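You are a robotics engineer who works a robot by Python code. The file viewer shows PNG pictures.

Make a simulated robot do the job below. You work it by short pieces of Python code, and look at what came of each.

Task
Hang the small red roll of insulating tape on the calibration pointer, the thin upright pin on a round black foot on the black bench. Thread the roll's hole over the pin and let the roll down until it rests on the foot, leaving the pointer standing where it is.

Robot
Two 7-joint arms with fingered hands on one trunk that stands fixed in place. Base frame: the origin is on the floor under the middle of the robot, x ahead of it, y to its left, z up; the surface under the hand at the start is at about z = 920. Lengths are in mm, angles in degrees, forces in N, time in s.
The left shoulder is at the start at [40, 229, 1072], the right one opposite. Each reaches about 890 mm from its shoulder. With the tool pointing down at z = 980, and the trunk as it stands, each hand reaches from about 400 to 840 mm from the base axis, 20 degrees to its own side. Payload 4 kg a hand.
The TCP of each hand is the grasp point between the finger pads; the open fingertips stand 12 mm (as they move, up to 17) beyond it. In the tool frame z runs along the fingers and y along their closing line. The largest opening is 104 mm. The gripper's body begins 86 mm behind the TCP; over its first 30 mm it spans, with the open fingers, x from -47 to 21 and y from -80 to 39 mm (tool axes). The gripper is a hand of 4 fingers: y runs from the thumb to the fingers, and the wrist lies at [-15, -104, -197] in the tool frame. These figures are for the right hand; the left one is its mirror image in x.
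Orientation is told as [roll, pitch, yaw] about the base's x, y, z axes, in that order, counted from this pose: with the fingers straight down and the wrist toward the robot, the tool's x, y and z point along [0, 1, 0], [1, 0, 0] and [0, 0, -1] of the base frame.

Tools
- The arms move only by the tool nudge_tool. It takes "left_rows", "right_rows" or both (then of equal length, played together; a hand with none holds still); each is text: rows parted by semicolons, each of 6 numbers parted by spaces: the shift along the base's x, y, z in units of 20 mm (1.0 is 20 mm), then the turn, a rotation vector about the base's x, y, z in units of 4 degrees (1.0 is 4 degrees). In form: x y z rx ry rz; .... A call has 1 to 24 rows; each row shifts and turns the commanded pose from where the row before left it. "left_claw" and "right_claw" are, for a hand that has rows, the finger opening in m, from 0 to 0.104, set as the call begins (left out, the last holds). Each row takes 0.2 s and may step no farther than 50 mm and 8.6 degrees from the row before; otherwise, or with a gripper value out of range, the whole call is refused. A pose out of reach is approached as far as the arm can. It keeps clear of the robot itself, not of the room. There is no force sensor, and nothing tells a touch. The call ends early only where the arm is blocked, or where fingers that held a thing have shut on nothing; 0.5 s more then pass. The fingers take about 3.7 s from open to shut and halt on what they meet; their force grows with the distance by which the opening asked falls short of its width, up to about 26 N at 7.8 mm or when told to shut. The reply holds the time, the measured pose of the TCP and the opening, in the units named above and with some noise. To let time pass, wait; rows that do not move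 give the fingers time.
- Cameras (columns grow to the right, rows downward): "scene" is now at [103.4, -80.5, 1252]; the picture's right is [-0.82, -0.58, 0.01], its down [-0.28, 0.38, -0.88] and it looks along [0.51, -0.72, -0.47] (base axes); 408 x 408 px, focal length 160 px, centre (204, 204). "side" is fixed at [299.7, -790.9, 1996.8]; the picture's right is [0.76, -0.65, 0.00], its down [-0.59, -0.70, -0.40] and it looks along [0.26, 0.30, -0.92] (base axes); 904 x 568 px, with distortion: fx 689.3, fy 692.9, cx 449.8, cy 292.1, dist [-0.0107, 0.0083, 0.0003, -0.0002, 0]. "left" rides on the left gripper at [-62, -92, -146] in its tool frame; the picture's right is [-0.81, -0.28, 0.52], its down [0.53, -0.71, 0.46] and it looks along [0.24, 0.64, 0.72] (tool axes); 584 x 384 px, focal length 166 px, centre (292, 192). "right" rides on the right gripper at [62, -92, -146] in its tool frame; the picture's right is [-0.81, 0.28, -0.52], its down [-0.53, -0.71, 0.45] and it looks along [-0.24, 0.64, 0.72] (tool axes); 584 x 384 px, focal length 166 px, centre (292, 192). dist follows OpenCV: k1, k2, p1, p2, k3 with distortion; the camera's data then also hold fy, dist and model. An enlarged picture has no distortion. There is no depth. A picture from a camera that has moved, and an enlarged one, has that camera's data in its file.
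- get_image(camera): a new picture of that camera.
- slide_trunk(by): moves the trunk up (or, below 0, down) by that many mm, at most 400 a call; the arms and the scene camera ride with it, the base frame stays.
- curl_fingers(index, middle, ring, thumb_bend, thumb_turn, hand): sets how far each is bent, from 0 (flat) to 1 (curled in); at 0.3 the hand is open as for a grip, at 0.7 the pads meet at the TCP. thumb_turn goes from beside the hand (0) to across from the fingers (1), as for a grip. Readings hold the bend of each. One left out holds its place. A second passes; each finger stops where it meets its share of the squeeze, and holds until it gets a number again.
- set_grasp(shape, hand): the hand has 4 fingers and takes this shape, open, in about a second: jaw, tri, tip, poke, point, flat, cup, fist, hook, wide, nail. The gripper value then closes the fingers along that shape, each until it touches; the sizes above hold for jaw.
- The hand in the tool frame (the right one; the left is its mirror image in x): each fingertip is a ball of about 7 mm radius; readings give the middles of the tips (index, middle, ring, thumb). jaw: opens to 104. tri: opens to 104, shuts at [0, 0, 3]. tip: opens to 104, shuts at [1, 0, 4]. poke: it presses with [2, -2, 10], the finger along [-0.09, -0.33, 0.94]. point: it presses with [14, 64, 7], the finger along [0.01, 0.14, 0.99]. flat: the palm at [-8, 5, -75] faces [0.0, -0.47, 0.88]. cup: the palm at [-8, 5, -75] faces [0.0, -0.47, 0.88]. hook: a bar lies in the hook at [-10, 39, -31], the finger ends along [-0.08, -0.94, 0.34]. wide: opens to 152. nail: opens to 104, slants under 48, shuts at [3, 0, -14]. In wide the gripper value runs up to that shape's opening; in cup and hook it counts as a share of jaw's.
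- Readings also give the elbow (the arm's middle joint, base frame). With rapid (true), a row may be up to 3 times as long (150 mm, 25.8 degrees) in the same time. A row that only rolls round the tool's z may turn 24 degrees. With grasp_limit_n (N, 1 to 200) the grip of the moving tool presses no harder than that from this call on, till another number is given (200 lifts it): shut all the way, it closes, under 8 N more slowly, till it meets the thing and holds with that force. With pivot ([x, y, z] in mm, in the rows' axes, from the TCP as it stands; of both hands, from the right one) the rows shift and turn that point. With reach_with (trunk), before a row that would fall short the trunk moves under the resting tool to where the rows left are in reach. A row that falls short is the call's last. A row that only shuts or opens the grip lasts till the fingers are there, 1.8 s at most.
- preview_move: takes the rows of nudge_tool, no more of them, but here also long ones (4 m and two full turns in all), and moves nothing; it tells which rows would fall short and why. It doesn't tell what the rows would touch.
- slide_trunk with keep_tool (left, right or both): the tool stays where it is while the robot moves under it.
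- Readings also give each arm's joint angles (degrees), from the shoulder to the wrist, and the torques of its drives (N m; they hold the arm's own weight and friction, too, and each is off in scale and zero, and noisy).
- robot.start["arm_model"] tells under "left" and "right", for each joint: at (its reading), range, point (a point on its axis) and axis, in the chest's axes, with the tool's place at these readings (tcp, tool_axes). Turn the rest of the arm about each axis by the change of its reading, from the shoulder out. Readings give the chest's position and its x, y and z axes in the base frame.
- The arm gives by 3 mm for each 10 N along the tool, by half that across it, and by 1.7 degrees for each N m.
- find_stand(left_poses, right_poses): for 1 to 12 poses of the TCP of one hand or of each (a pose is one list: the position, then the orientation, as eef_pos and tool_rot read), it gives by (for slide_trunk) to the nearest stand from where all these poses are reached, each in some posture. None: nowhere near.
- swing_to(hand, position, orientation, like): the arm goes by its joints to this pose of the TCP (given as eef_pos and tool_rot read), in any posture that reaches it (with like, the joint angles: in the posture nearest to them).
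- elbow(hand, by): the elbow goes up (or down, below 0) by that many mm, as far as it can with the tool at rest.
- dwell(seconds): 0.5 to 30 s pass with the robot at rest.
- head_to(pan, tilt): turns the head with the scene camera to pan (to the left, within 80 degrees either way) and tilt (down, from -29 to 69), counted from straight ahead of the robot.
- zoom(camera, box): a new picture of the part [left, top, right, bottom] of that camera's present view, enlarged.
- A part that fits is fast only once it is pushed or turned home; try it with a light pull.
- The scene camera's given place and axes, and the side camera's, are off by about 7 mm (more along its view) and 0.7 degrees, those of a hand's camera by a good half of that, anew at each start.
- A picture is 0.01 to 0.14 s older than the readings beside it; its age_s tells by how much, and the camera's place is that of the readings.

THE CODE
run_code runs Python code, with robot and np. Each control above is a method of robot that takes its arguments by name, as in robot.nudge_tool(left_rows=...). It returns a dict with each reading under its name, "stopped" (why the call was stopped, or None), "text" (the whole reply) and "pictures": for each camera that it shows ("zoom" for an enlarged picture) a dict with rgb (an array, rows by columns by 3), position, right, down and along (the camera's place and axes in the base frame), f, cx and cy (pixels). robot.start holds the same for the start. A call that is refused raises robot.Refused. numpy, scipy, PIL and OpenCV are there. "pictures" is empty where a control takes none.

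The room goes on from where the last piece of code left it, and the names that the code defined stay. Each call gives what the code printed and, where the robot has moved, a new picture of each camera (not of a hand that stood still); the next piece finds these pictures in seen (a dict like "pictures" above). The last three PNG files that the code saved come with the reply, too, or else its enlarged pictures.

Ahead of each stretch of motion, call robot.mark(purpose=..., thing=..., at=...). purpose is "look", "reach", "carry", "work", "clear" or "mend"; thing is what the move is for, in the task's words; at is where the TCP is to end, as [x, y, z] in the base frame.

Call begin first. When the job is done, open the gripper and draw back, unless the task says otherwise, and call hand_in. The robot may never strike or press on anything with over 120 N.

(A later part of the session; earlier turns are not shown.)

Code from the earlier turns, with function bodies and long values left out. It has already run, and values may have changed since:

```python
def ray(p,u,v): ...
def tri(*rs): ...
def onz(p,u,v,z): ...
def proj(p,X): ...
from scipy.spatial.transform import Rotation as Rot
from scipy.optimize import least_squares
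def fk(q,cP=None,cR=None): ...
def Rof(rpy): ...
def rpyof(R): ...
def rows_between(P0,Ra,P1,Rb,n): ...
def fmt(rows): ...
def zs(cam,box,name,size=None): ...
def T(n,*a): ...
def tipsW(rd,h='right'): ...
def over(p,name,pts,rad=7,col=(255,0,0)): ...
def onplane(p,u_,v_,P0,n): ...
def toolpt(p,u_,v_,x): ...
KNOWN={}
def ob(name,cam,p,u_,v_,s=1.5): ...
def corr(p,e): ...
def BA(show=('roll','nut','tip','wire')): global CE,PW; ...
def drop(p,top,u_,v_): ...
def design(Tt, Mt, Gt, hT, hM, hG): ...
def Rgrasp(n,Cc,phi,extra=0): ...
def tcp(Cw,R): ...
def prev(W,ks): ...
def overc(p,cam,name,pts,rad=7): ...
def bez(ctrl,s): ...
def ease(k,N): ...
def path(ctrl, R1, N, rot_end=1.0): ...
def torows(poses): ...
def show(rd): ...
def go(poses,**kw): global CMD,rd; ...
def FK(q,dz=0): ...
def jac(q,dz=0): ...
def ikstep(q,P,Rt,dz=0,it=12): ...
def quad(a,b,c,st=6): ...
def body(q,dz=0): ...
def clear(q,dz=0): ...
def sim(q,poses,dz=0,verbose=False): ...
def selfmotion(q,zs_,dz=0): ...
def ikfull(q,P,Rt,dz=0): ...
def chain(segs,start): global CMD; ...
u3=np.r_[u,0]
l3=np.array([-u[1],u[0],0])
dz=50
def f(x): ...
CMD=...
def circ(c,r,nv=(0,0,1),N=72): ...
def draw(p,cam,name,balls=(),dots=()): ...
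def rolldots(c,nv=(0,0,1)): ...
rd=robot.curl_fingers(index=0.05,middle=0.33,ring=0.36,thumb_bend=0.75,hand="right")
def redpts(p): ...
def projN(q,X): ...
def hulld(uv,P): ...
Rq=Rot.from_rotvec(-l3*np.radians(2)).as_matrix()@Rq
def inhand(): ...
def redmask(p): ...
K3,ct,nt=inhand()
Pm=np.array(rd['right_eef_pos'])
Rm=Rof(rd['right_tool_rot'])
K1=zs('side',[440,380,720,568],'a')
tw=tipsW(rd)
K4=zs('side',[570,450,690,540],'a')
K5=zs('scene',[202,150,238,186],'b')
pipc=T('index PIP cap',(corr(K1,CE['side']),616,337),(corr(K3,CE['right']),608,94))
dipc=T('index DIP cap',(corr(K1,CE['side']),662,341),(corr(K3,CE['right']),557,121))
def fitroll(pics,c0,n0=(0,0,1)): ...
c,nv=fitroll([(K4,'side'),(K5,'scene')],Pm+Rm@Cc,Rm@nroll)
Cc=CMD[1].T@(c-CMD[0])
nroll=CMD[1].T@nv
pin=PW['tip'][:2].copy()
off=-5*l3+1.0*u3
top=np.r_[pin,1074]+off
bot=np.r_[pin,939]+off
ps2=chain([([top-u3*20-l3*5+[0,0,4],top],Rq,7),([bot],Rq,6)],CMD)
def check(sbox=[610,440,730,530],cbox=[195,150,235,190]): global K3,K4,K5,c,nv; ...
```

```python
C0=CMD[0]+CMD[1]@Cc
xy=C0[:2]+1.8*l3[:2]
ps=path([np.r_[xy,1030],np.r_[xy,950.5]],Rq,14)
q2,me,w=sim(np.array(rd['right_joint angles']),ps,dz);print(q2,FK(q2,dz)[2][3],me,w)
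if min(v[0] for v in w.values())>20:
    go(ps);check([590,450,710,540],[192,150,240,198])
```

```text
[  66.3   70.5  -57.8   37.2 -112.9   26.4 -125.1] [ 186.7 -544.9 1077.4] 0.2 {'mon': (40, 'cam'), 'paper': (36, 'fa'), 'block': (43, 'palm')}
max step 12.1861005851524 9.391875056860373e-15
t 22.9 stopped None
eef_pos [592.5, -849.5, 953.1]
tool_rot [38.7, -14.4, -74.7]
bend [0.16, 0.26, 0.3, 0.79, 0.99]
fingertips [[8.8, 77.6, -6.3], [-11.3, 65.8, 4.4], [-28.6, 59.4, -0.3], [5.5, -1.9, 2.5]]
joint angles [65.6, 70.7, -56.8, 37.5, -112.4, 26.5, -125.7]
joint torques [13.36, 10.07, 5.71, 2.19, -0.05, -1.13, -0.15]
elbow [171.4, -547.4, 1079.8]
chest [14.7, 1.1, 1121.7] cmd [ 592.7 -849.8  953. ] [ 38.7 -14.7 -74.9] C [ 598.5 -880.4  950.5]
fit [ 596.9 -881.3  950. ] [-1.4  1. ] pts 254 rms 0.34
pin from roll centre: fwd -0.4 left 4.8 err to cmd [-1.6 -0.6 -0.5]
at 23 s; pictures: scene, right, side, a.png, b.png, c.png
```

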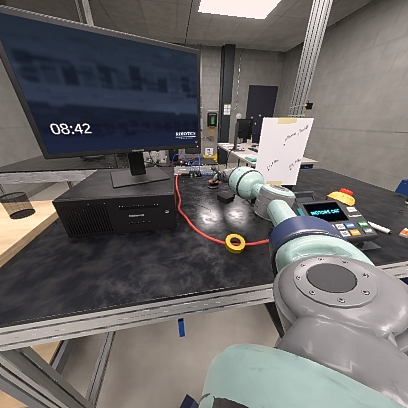

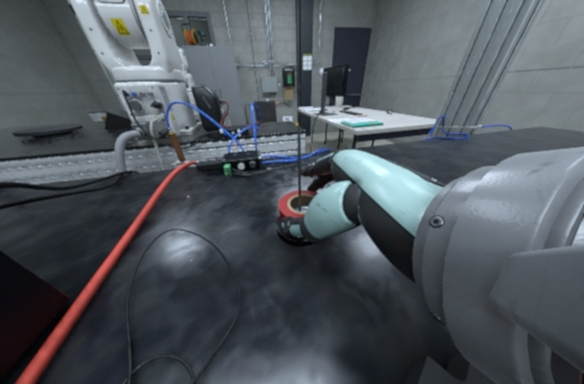

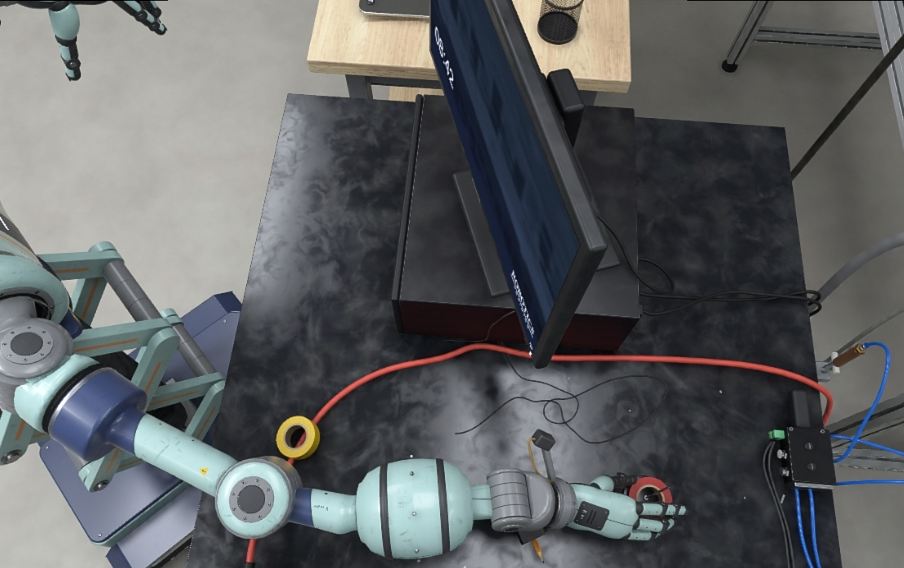

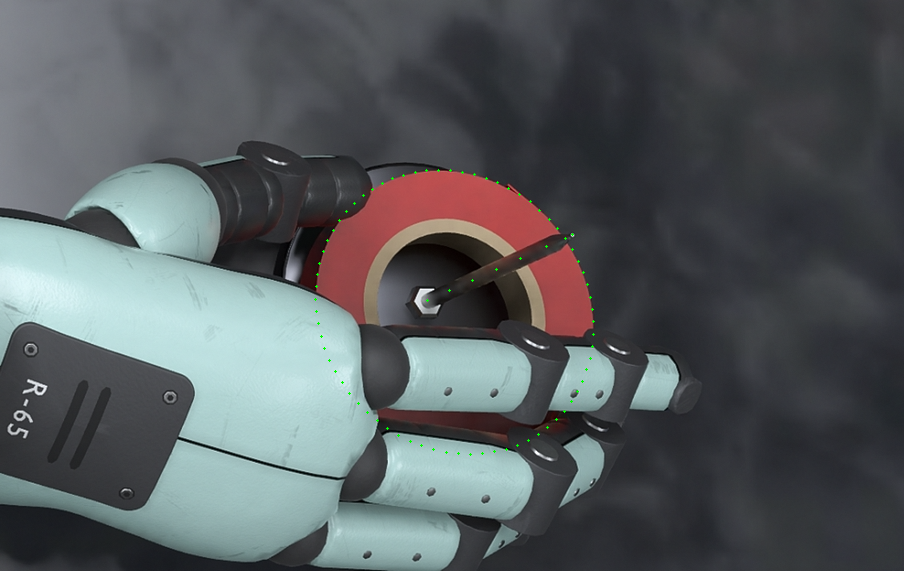

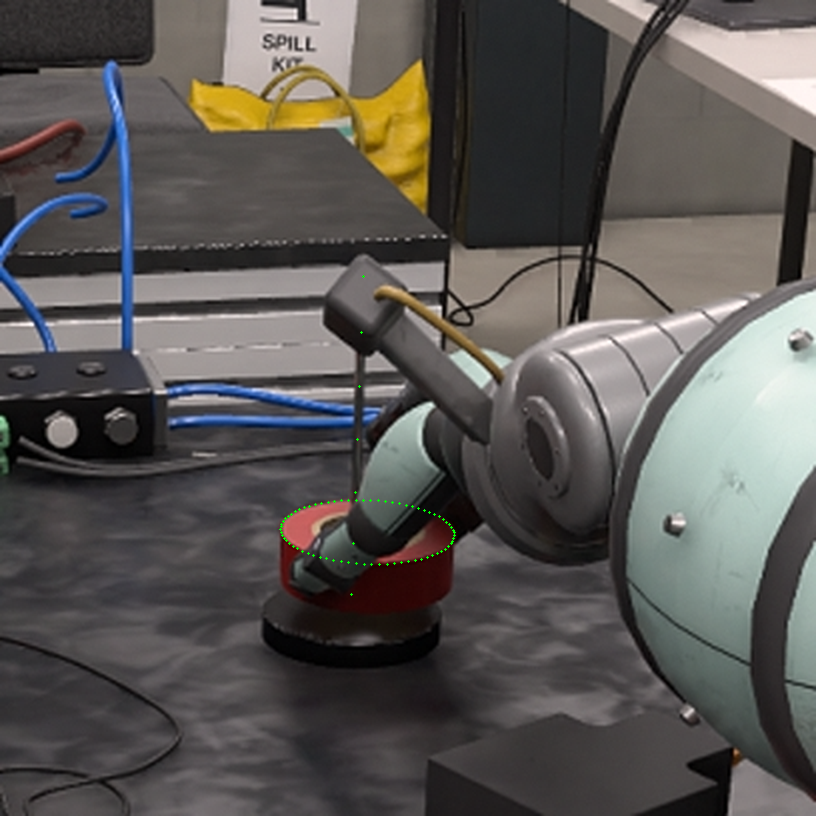

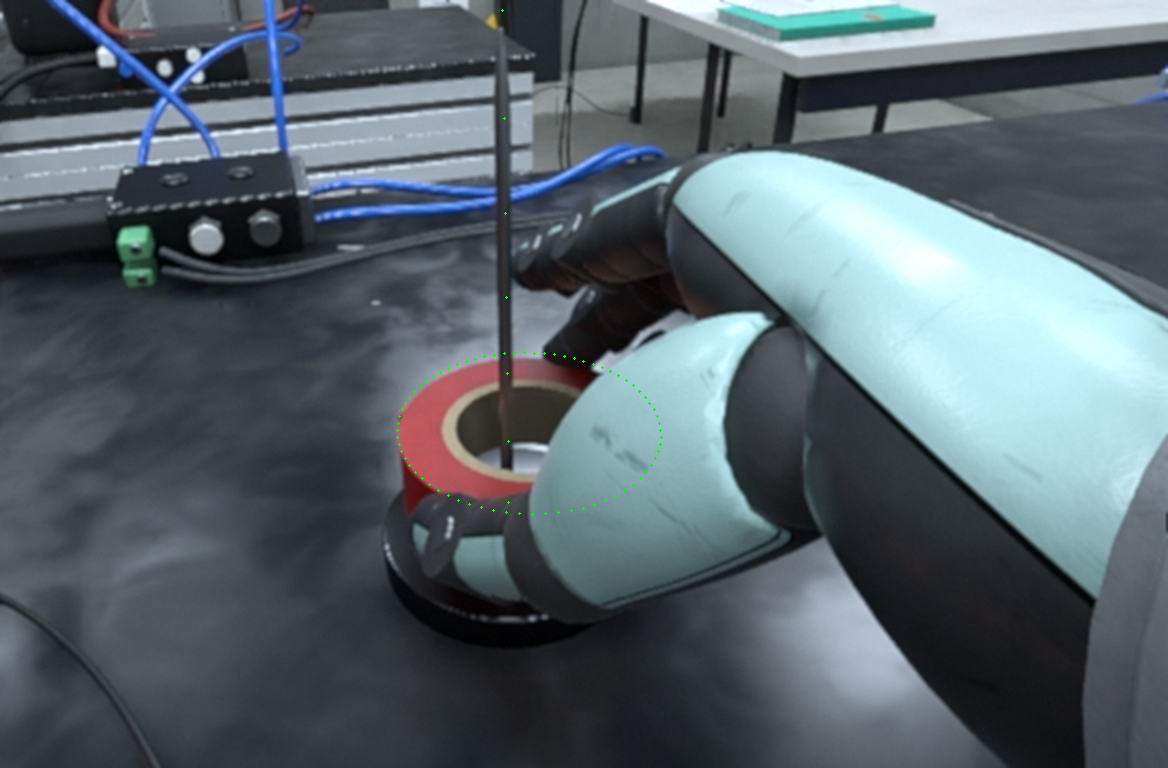

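```python
C0=CMD[0]+CMD[1]@Cc
ps=path([C0+0.8*l3+[0,0,-12]],Rq,4)
go(ps);check([590,450,710,540],[198,168,228,198])
```

```text
max step 3.7395324741202 6.011304414201833e-15
t 23.8 stopped None
eef_pos [594.4, -850.3, 942.4]
tool_rot [38.7, -14.4, -74.8]
bend [0.16, 0.26, 0.3, 0.79, 0.99]
fingertips [[8.8, 77.6, -6.3], [-11.3, 65.8, 4.4], [-28.6, 59.4, -0.3], [5.5, -1.9, 2.5]]
joint angles [64.3, 70.2, -56.8, 36.7, -111.9, 25.1, -125.7]
joint torques [11.69, 9.45, 4.78, 2.41, -0.03, -1.01, -0.15]
elbow [174.2, -543.9, 1076.4]
chest [14.6, 1.3, 1121.7] cmd [ 593.3 -849.3  941. ] [ 38.7 -14.7 -74.9] C [ 600.4 -881.2  939.8]
fit [ 596.9 -880.9  939.8] [-0.4  0. ] pts 283 rms 0.3
pin from roll centre: fwd -0.1 left 4.6 err to cmd [-2.3 -0.7  1.3]
at 24 s; pictures: scene, right, side, a.png, b.png, c.png
```

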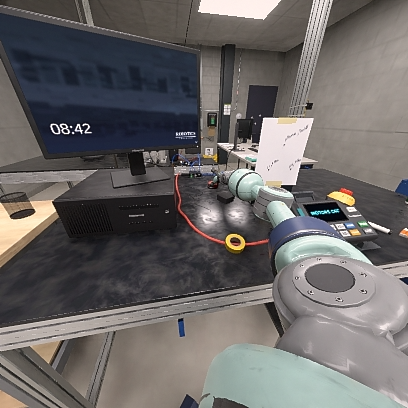

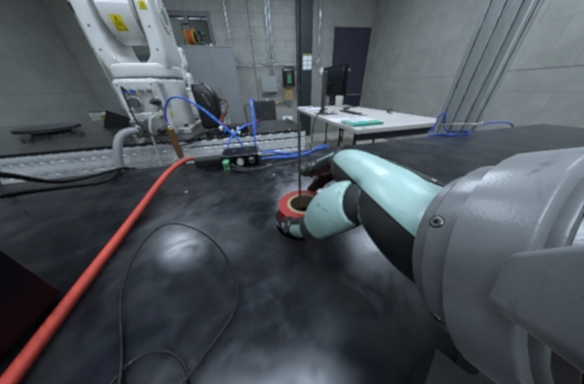

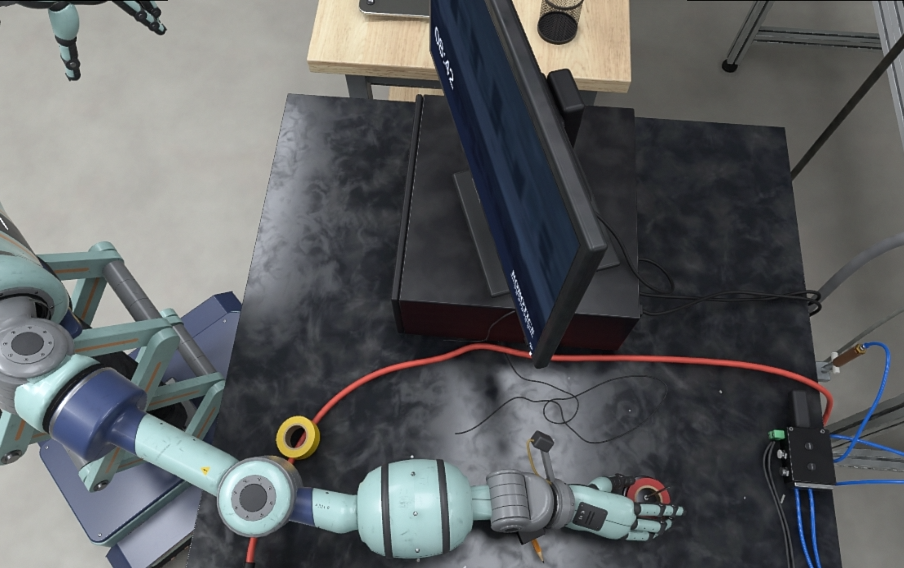

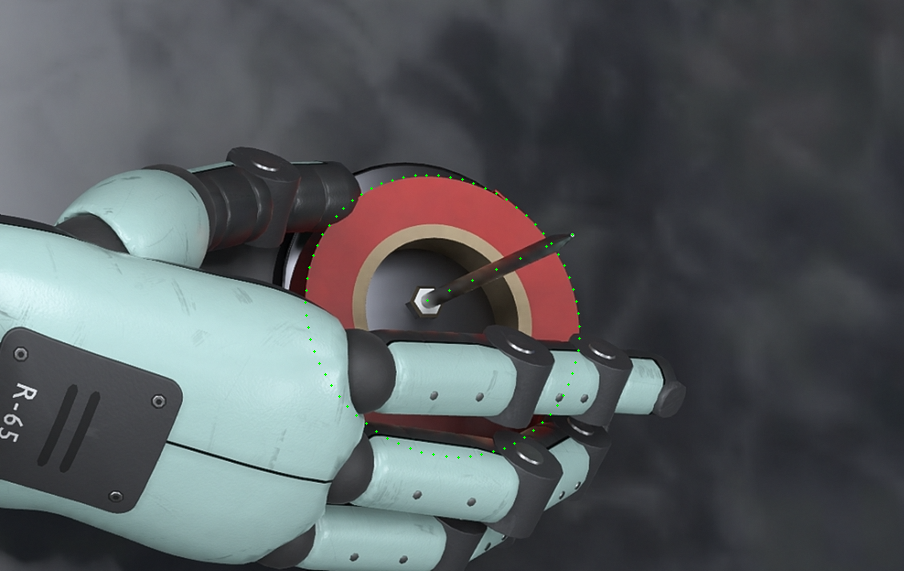

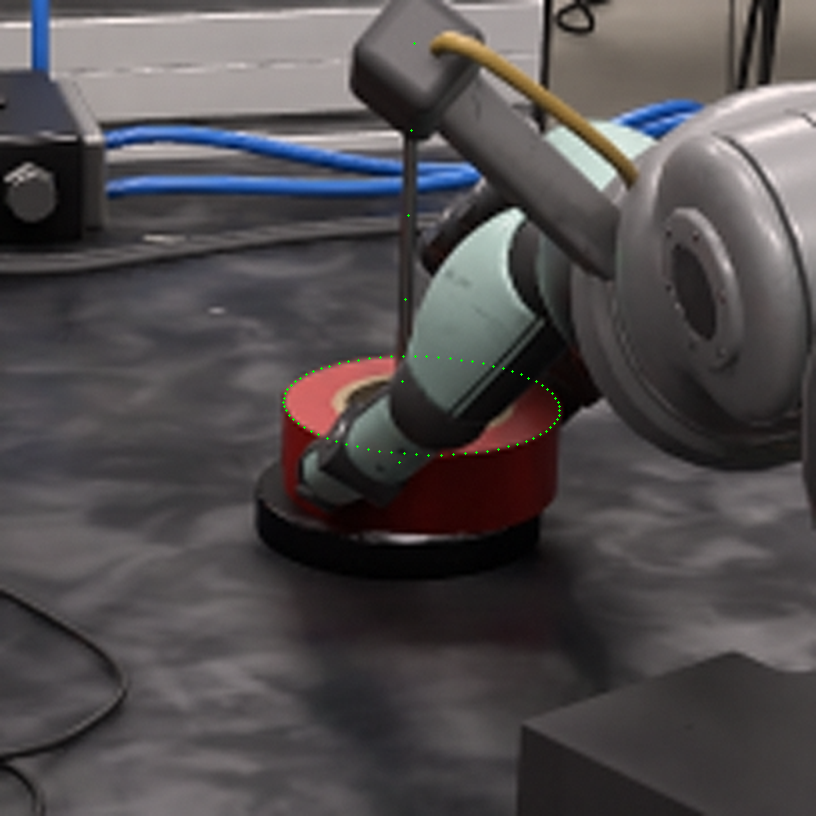

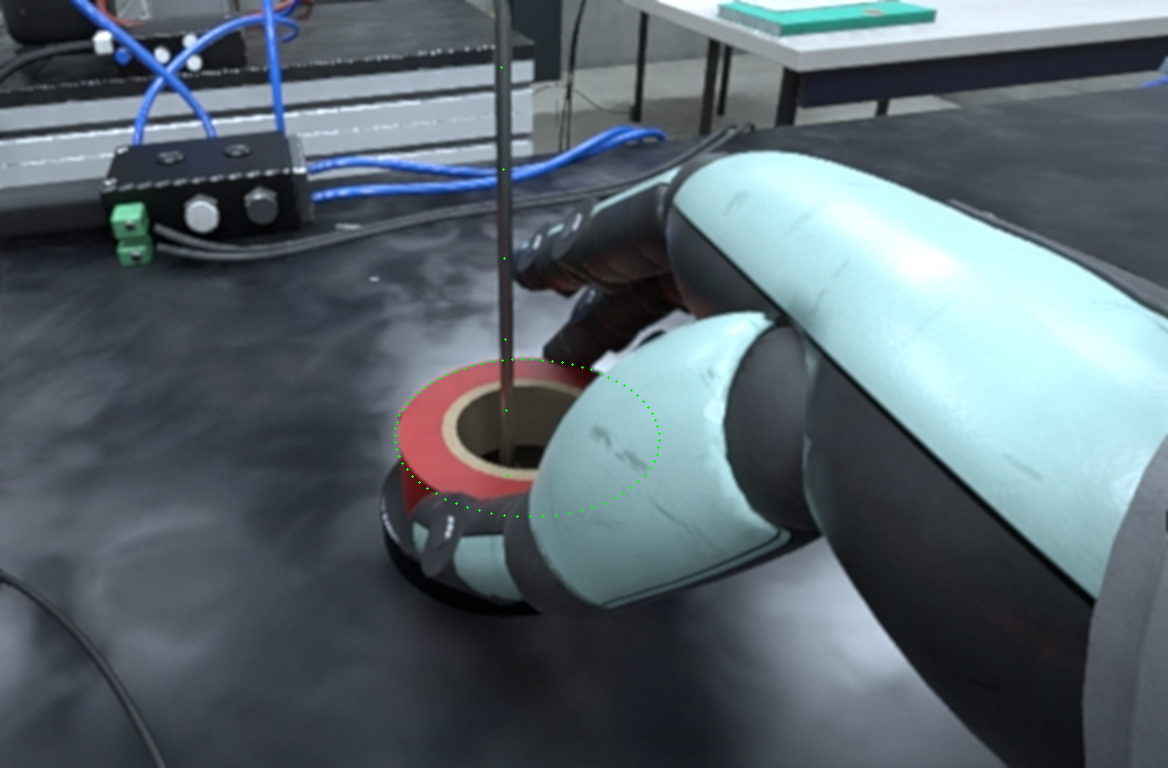

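```python
C0=CMD[0]+CMD[1]@Cc
Rr=Rot.from_euler('z',-6,degrees=True).as_matrix()@Rq
endC=C0-u3*170-l3*14+[0,0,75]
ps=path([C0+[0,0,45]-l3*1,C0+[0,0,60]-l3*16-u3*10,C0+[0,0,65]-l3*16-u3*60,endC],Rr,16)
robot.mark(purpose="clear",thing="small red roll of insulating tape",at=ps[-1][0].round().tolist())
rd=robot.curl_fingers(middle=0.17,ring=0.19,thumb_bend=0.6,hand="right");show(rd)
check([590,450,710,540],[198,168,228,198])
q2,me,w=sim(np.array(rd['right_joint angles']),ps,dz,True)
ft=np.array(rd['right_fingertips'])
for P,R in ps[:12]:
    t=P+ft@R.T-[1.5,0.5,0];dr=np.linalg.norm(t[:,:2]-c[:2],axis=1)-31;dzz=t[:,2]-c[2]-9.5
    print('to roll',np.hypot(np.maximum(dr,0),np.maximum(dzz,0))-7,'to pin',np.linalg.norm(t[:,:2]-pin,axis=1)-9)
```

```text
t 25.2 stopped None
eef_pos [593.7, -848.9, 941.6]
tool_rot [38.6, -14.4, -74.7]
bend [0.08, 0.17, 0.19, 0.38, 1.0]
fingertips [[10.9, 87.6, -14.0], [-11.4, 80.9, -0.9], [-29.2, 74.7, -5.7], [0.3, -22.0, 3.7]]
joint angles [64.2, 70.2, -56.9, 36.8, -112.0, 25.1, -125.5]
joint torques [13.19, 10.28, 5.56, 2.08, 0.01, -1.12, -0.14]
elbow [174.3, -544.1, 1077.1]
chest [14.7, 1.2, 1121.7] cmd [ 593.3 -849.3  941. ] [ 38.7 -14.7 -74.9] C [ 599.7 -879.8  939. ]
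fit [ 597.2 -880.7  939.9] [0.5 0. ] pts 362 rms 0.3
pin from roll centre: fwd -0.1 left 4.2 err to cmd [-2.  -0.5  1.4]
1 [  65.1   70.2  -57.    37.  -113.5   25.8 -124.4] [ 187.8 -544.  1074.1] 0.0 {'paper': (38, 'fa'), 'block': (37, 'palm')}
2 [  65.8   70.6  -57.1   37.8 -114.7   26.7 -123.2] [ 186.  -545.2 1076.7] 0.0 {'paper': (38, 'fa'), 'block': (43, 'palm')}
3 [  66.5   71.3  -57.2   39.1 -116.2   27.8 -121.7] [ 183.2 -546.7 1079.7] 0.0 {'pendant': (44, 'fa'), 'paper': (38, 'fa')}
4 [  67.    72.2  -57.4   40.8 -117.9   29.  -119.6] [ 178.7 -548.9 1082.9] 0.0 {'pendant': (42, 'fa'), 'paper': (37, 'fa')}
5 [  67.1   73.5  -57.5   43.3 -119.8   30.2 -116.8] [ 172.  -551.8 1086. ] 0.0 {'pendant': (39, 'fa'), 'paper': (37, 'fa')}
6 [  66.8   75.3  -57.7   46.7 -121.9   31.5 -113.3] [ 162.6 -555.4 1089.4] 0.0 {'pendant': (34, 'fa'), 'paper': (38, 'fa')}
7 [  65.9   77.6  -57.9   51.  -124.2   32.9 -108.8] [ 150.3 -559.6 1093.2] 0.0 {'pendant': (29, 'fa'), 'paper': (40, 'fa')}
8 [  64.7   80.4  -58.2   56.1 -126.7   34.3 -103.6] [ 135.2 -564.  1098. ] 0.0 {'pendant': (24, 'fa'), 'paper': (44, 'fa')}
9 [  63.2   83.6  -58.7   62.  -129.2   35.7  -97.7] [ 118.  -568.1 1104.3] 0.0 {'pendant': (22, 'fa')}
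10 [  61.7   87.1  -59.3   68.3 -131.8   37.2  -91.5] [  99.3 -571.4 1112.4] 0.0 {'pendant': (23, 'fa')}
11 [  60.4   90.7  -60.2   74.9 -134.3   38.7  -85.2] [  80.2 -573.5 1121.9] 0.0 {'pendant': (25, 'fa')}
12 [  59.5   94.3  -61.3   81.4 -136.7   40.4  -79.3] [  61.7 -574.3 1132.2] 0.0 {'pendant': (29, 'fa')}
13 [  59.1   97.7  -62.4   87.6 -138.8   42.2  -74.1] [  44.5 -573.8 1142.2] 0.0 {'pendant': (36, 'fa')}
14 [  59.   100.6  -63.4   93.1 -140.5   43.9  -69.9] [  29.5 -572.4 1150.9] 0.0 {'pendant': (44, 'fa')}
15 [  59.2  102.9  -64.3   97.5 -141.8   45.4  -66.7] [  17.4 -570.6 1157.8] 0.0 {}
16 [  59.3  104.6  -64.8  100.6 -142.7   46.6  -64.7] [   8.9 -569.1 1162.4] 0.0 {}
to roll [33.4 14.2 12.6 14.1] to pin [41.9 42.7 45.  41. ]
to roll [39.6 18.5 14.7 14.1] to pin [41.9 42.7 45.2 41. ]
to roll [46.9 24.5 19.3 14.6] to pin [41.6 42.7 45.6 41.3]
to roll [54.4 31.3 25.4 18.1] to pin [40.9 42.3 45.9 42.3]
to roll [61.7 38.  32.  24.1] to pin [39.4 41.4 46.2 44.5]
to roll [68.2 44.2 38.2 31.7] to pin [36.9 39.9 46.3 48.5]
to roll [73.9 49.7 44.  40.6] to pin [33.5 37.8 46.7 55.2]
to roll [78.8 54.5 49.3 51.1] to pin [30.2 36.3 48.1 64.8]
to roll [83.1 58.9 54.8 63.7] to pin [29.2 37.2 51.8 77.7]
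to roll [86.9 63.5 61.5 78.8] to pin [33.5 42.6 59.2 93.8]
to roll [91.5 69.9 70.6 96.4] to pin [ 44.3  53.4  70.8 112.4]
to roll [ 98.3  79.2  82.6 115.7] to pin [ 60.   68.7  85.9 132.8]
at 25 s; pictures: scene, right, side, a.png, b.png, c.png
```

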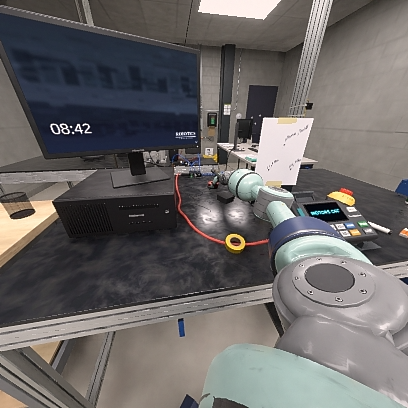

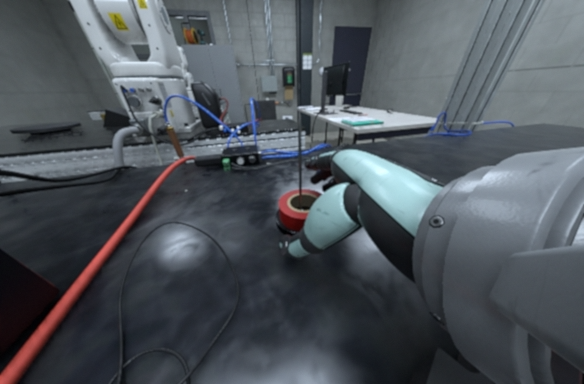

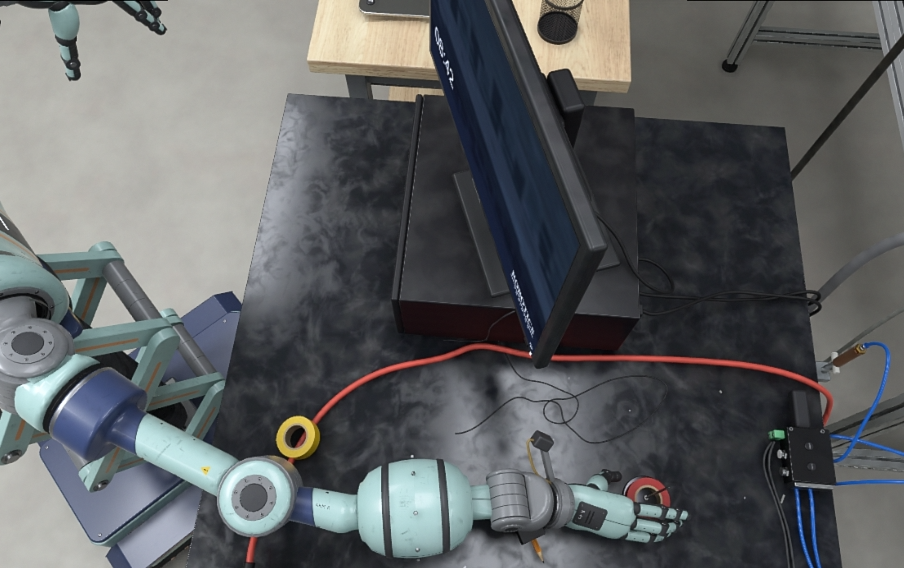

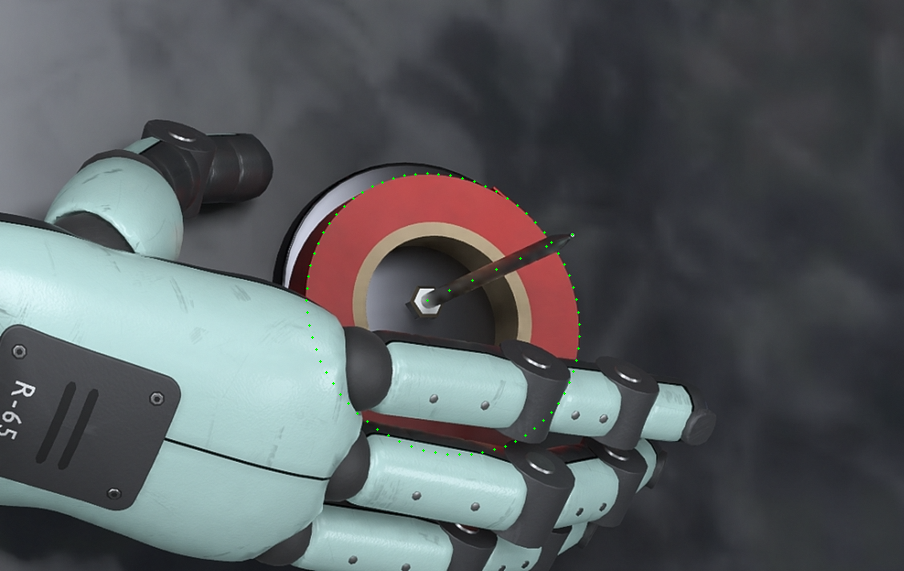

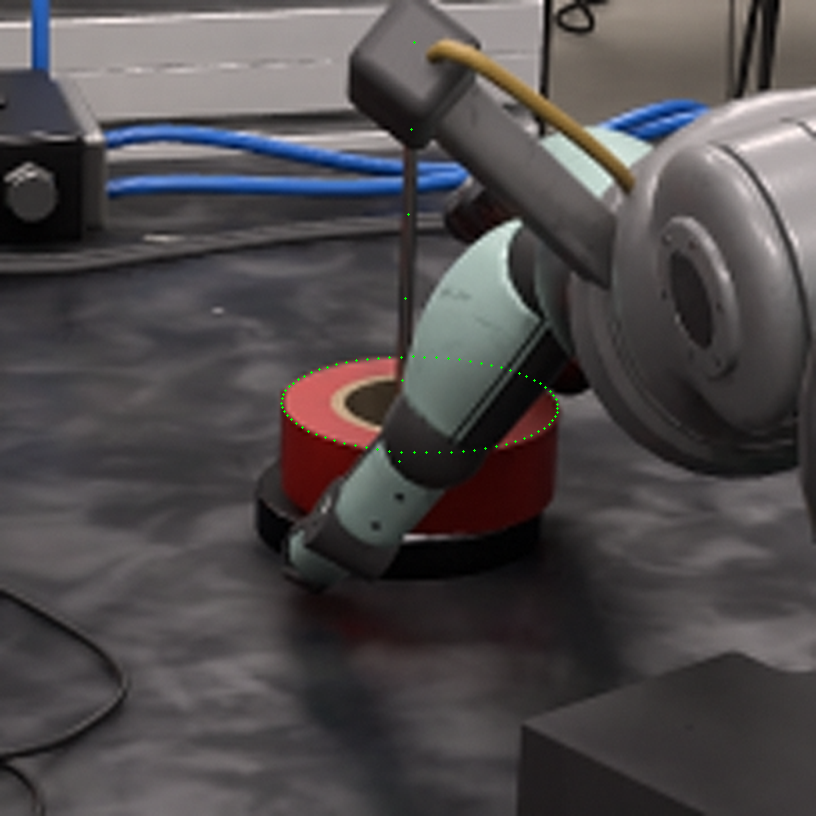

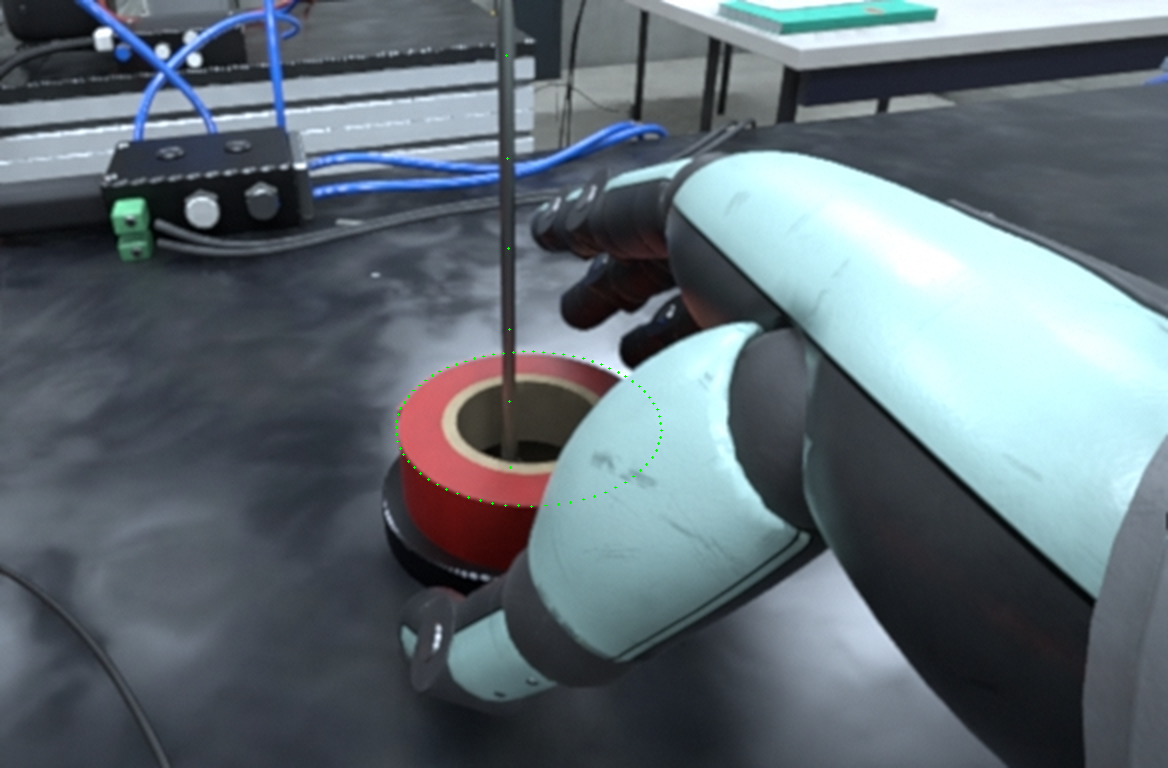

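```python
best=None;qn=np.array(rd['right_joint angles'])
Pm=np.array(rd['right_eef_pos']);Rm=Rof(rd['right_tool_rot'])
pipt=Rm.T@(tri(ray(corr(K4,CE['side']),538,361),ray(corr(K3,CE['right']),588,195))[0]-Pm);print(pipt)
for h in (100,125):
  for yw in (-2,-6):
    Rr=Rot.from_euler('z',yw,degrees=True).as_matrix()@Rq
    endC=C0-u3*165-l3*10+[0,0,h+10]
    p_=path([C0+[0,0,0.55*h]-l3*2,C0+[0,0,0.9*h]-l3*8-u3*10,C0+[0,0,h]-l3*12-u3*60,endC],Rr,16)
    q2,me,w=sim(qn,p_,dz);m=min([v[0] for k,v in w.items() if k!='block']+[45])
    pc_=min(np.linalg.norm((P+np.r_[ft,[pipt]]@R.T)[:,:2]-pin,axis=1).min() for P,R in p_)
    print(h,yw,w,round(pc_,1))
    if best is None or m>best[0]: best=(m,p_,pc_)
if best[0]>28 and best[2]>14:
    robot.mark(purpose="clear",thing="small red roll of insulating tape",at=best[1][-1][0].round().tolist())
    go(best[1])
    F1=zs('side',[600,455,700,540],'a');F2=zs('scene',[190,155,235,200],'b');F3=zs('right',[240,170,350,280],'c')
    c,nv=fitroll([(F1,'side'),(F2,'scene')],c);print('centre from pin',c[:2]-pin)
```

```text
[ 16.9  58.2 -45.3]
100 -2 {'pendant': (30, 'fa'), 'mon': (42, 'cam'), 'paper': (36, 'fa'), 'block': (38, 'palm')} 21.2
100 -6 {'pendant': (33, 'fa'), 'mon': (35, 'cam'), 'paper': (37, 'fa'), 'block': (38, 'palm')} 21.2
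125 -2 {'pendant': (39, 'fa'), 'mon': (36, 'cam'), 'paper': (36, 'fa'), 'block': (39, 'palm')} 21.2
125 -6 {'pendant': (42, 'fa'), 'mon': (29, 'cam'), 'paper': (37, 'fa'), 'block': (39, 'palm')} 21.2
max step 20.601414214616884 0.1649902343750033
t 28.9 stopped None
eef_pos [479.4, -729.2, 1075.2]
tool_rot [38.5, -14.7, -76.6]
bend [0.05, 0.17, 0.19, 0.36, 1.0]
fingertips [[11.7, 90.3, -19.0], [-11.4, 80.9, -0.9], [-29.2, 74.7, -5.7], [2.6, -29.1, 3.4]]
joint angles [72.3, 103.5, -64.9, 97.6, -131.0, 49.6, -84.0]
joint torques [4.82, 7.05, 9.48, -0.51, -0.42, -0.72, -0.18]
elbow [-7.7, -568.7, 1151.7]
chest [14.9, -0.2, 1120.9] cmd [ 480.3 -729.5 1076. ] [ 38.7 -14.7 -76.9] C [ 484.3 -760.3 1072.7]
fit [ 597.1 -880.9  939.5] [-0.7  0.2] pts 511 rms 0.19
centre from pin [-3.3 -3. ]
at 29 s; pictures: scene, right, side, a.png, b.png, c.png
```

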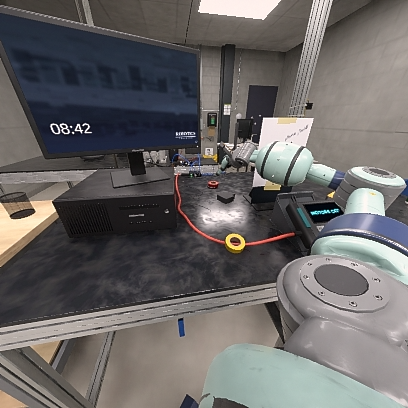

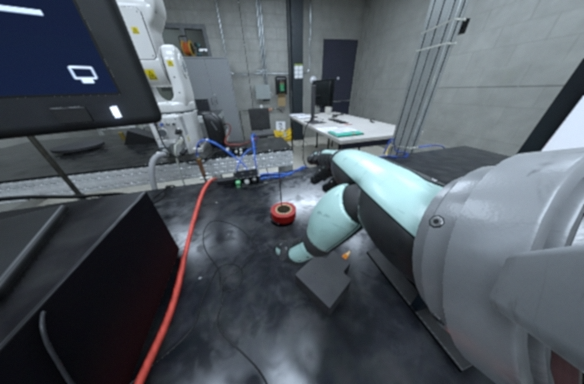

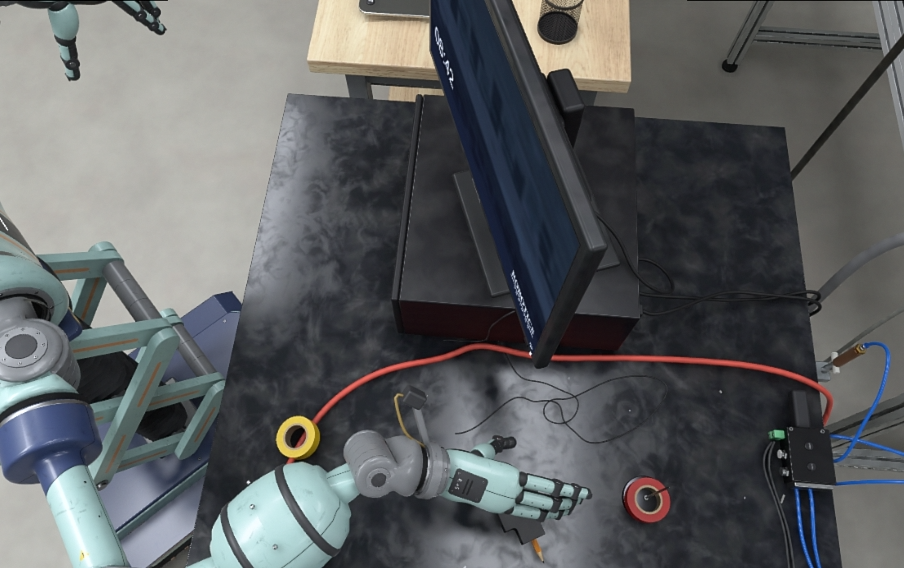

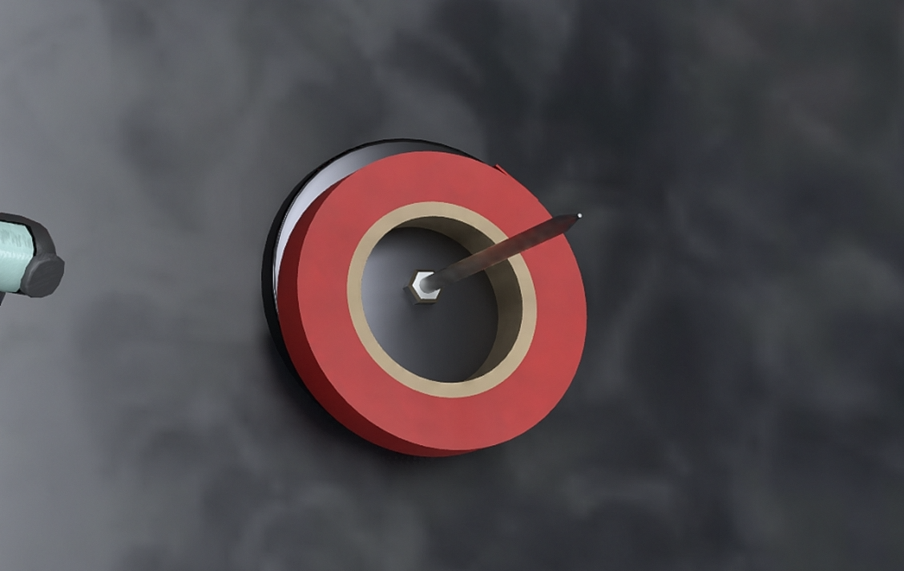

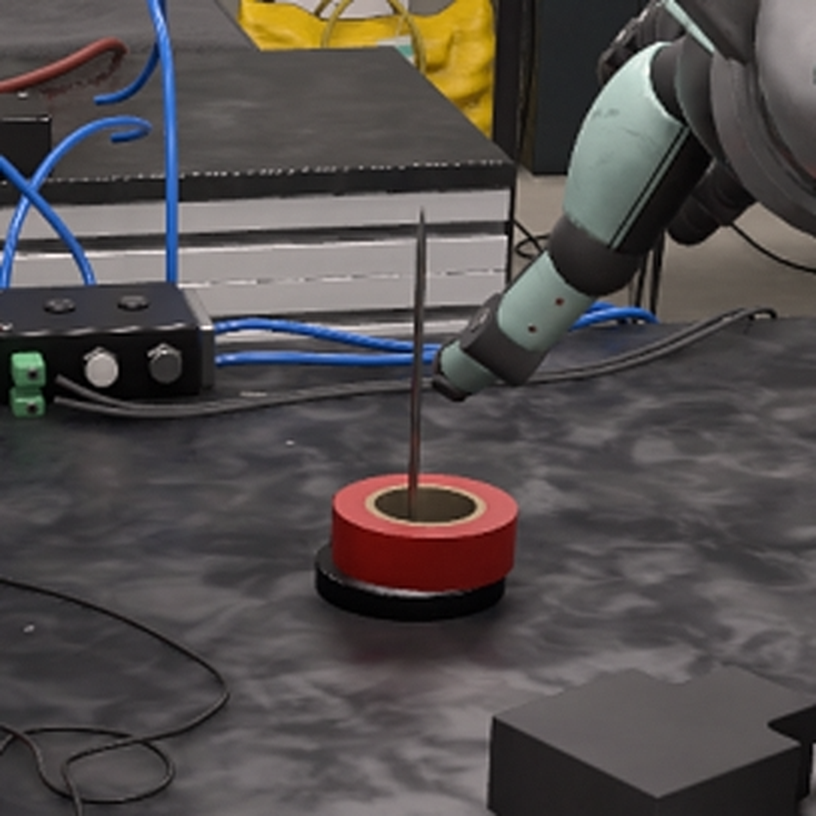

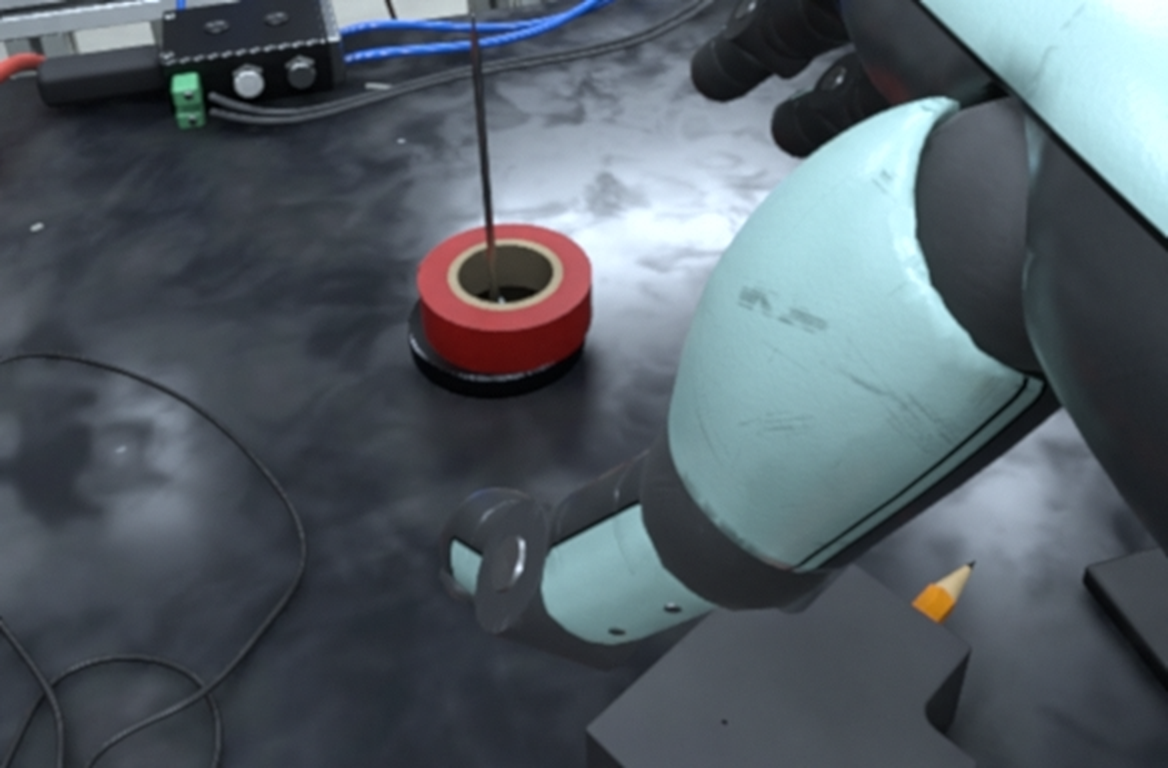

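Request:
hand_in()

```text
Handed in.
```

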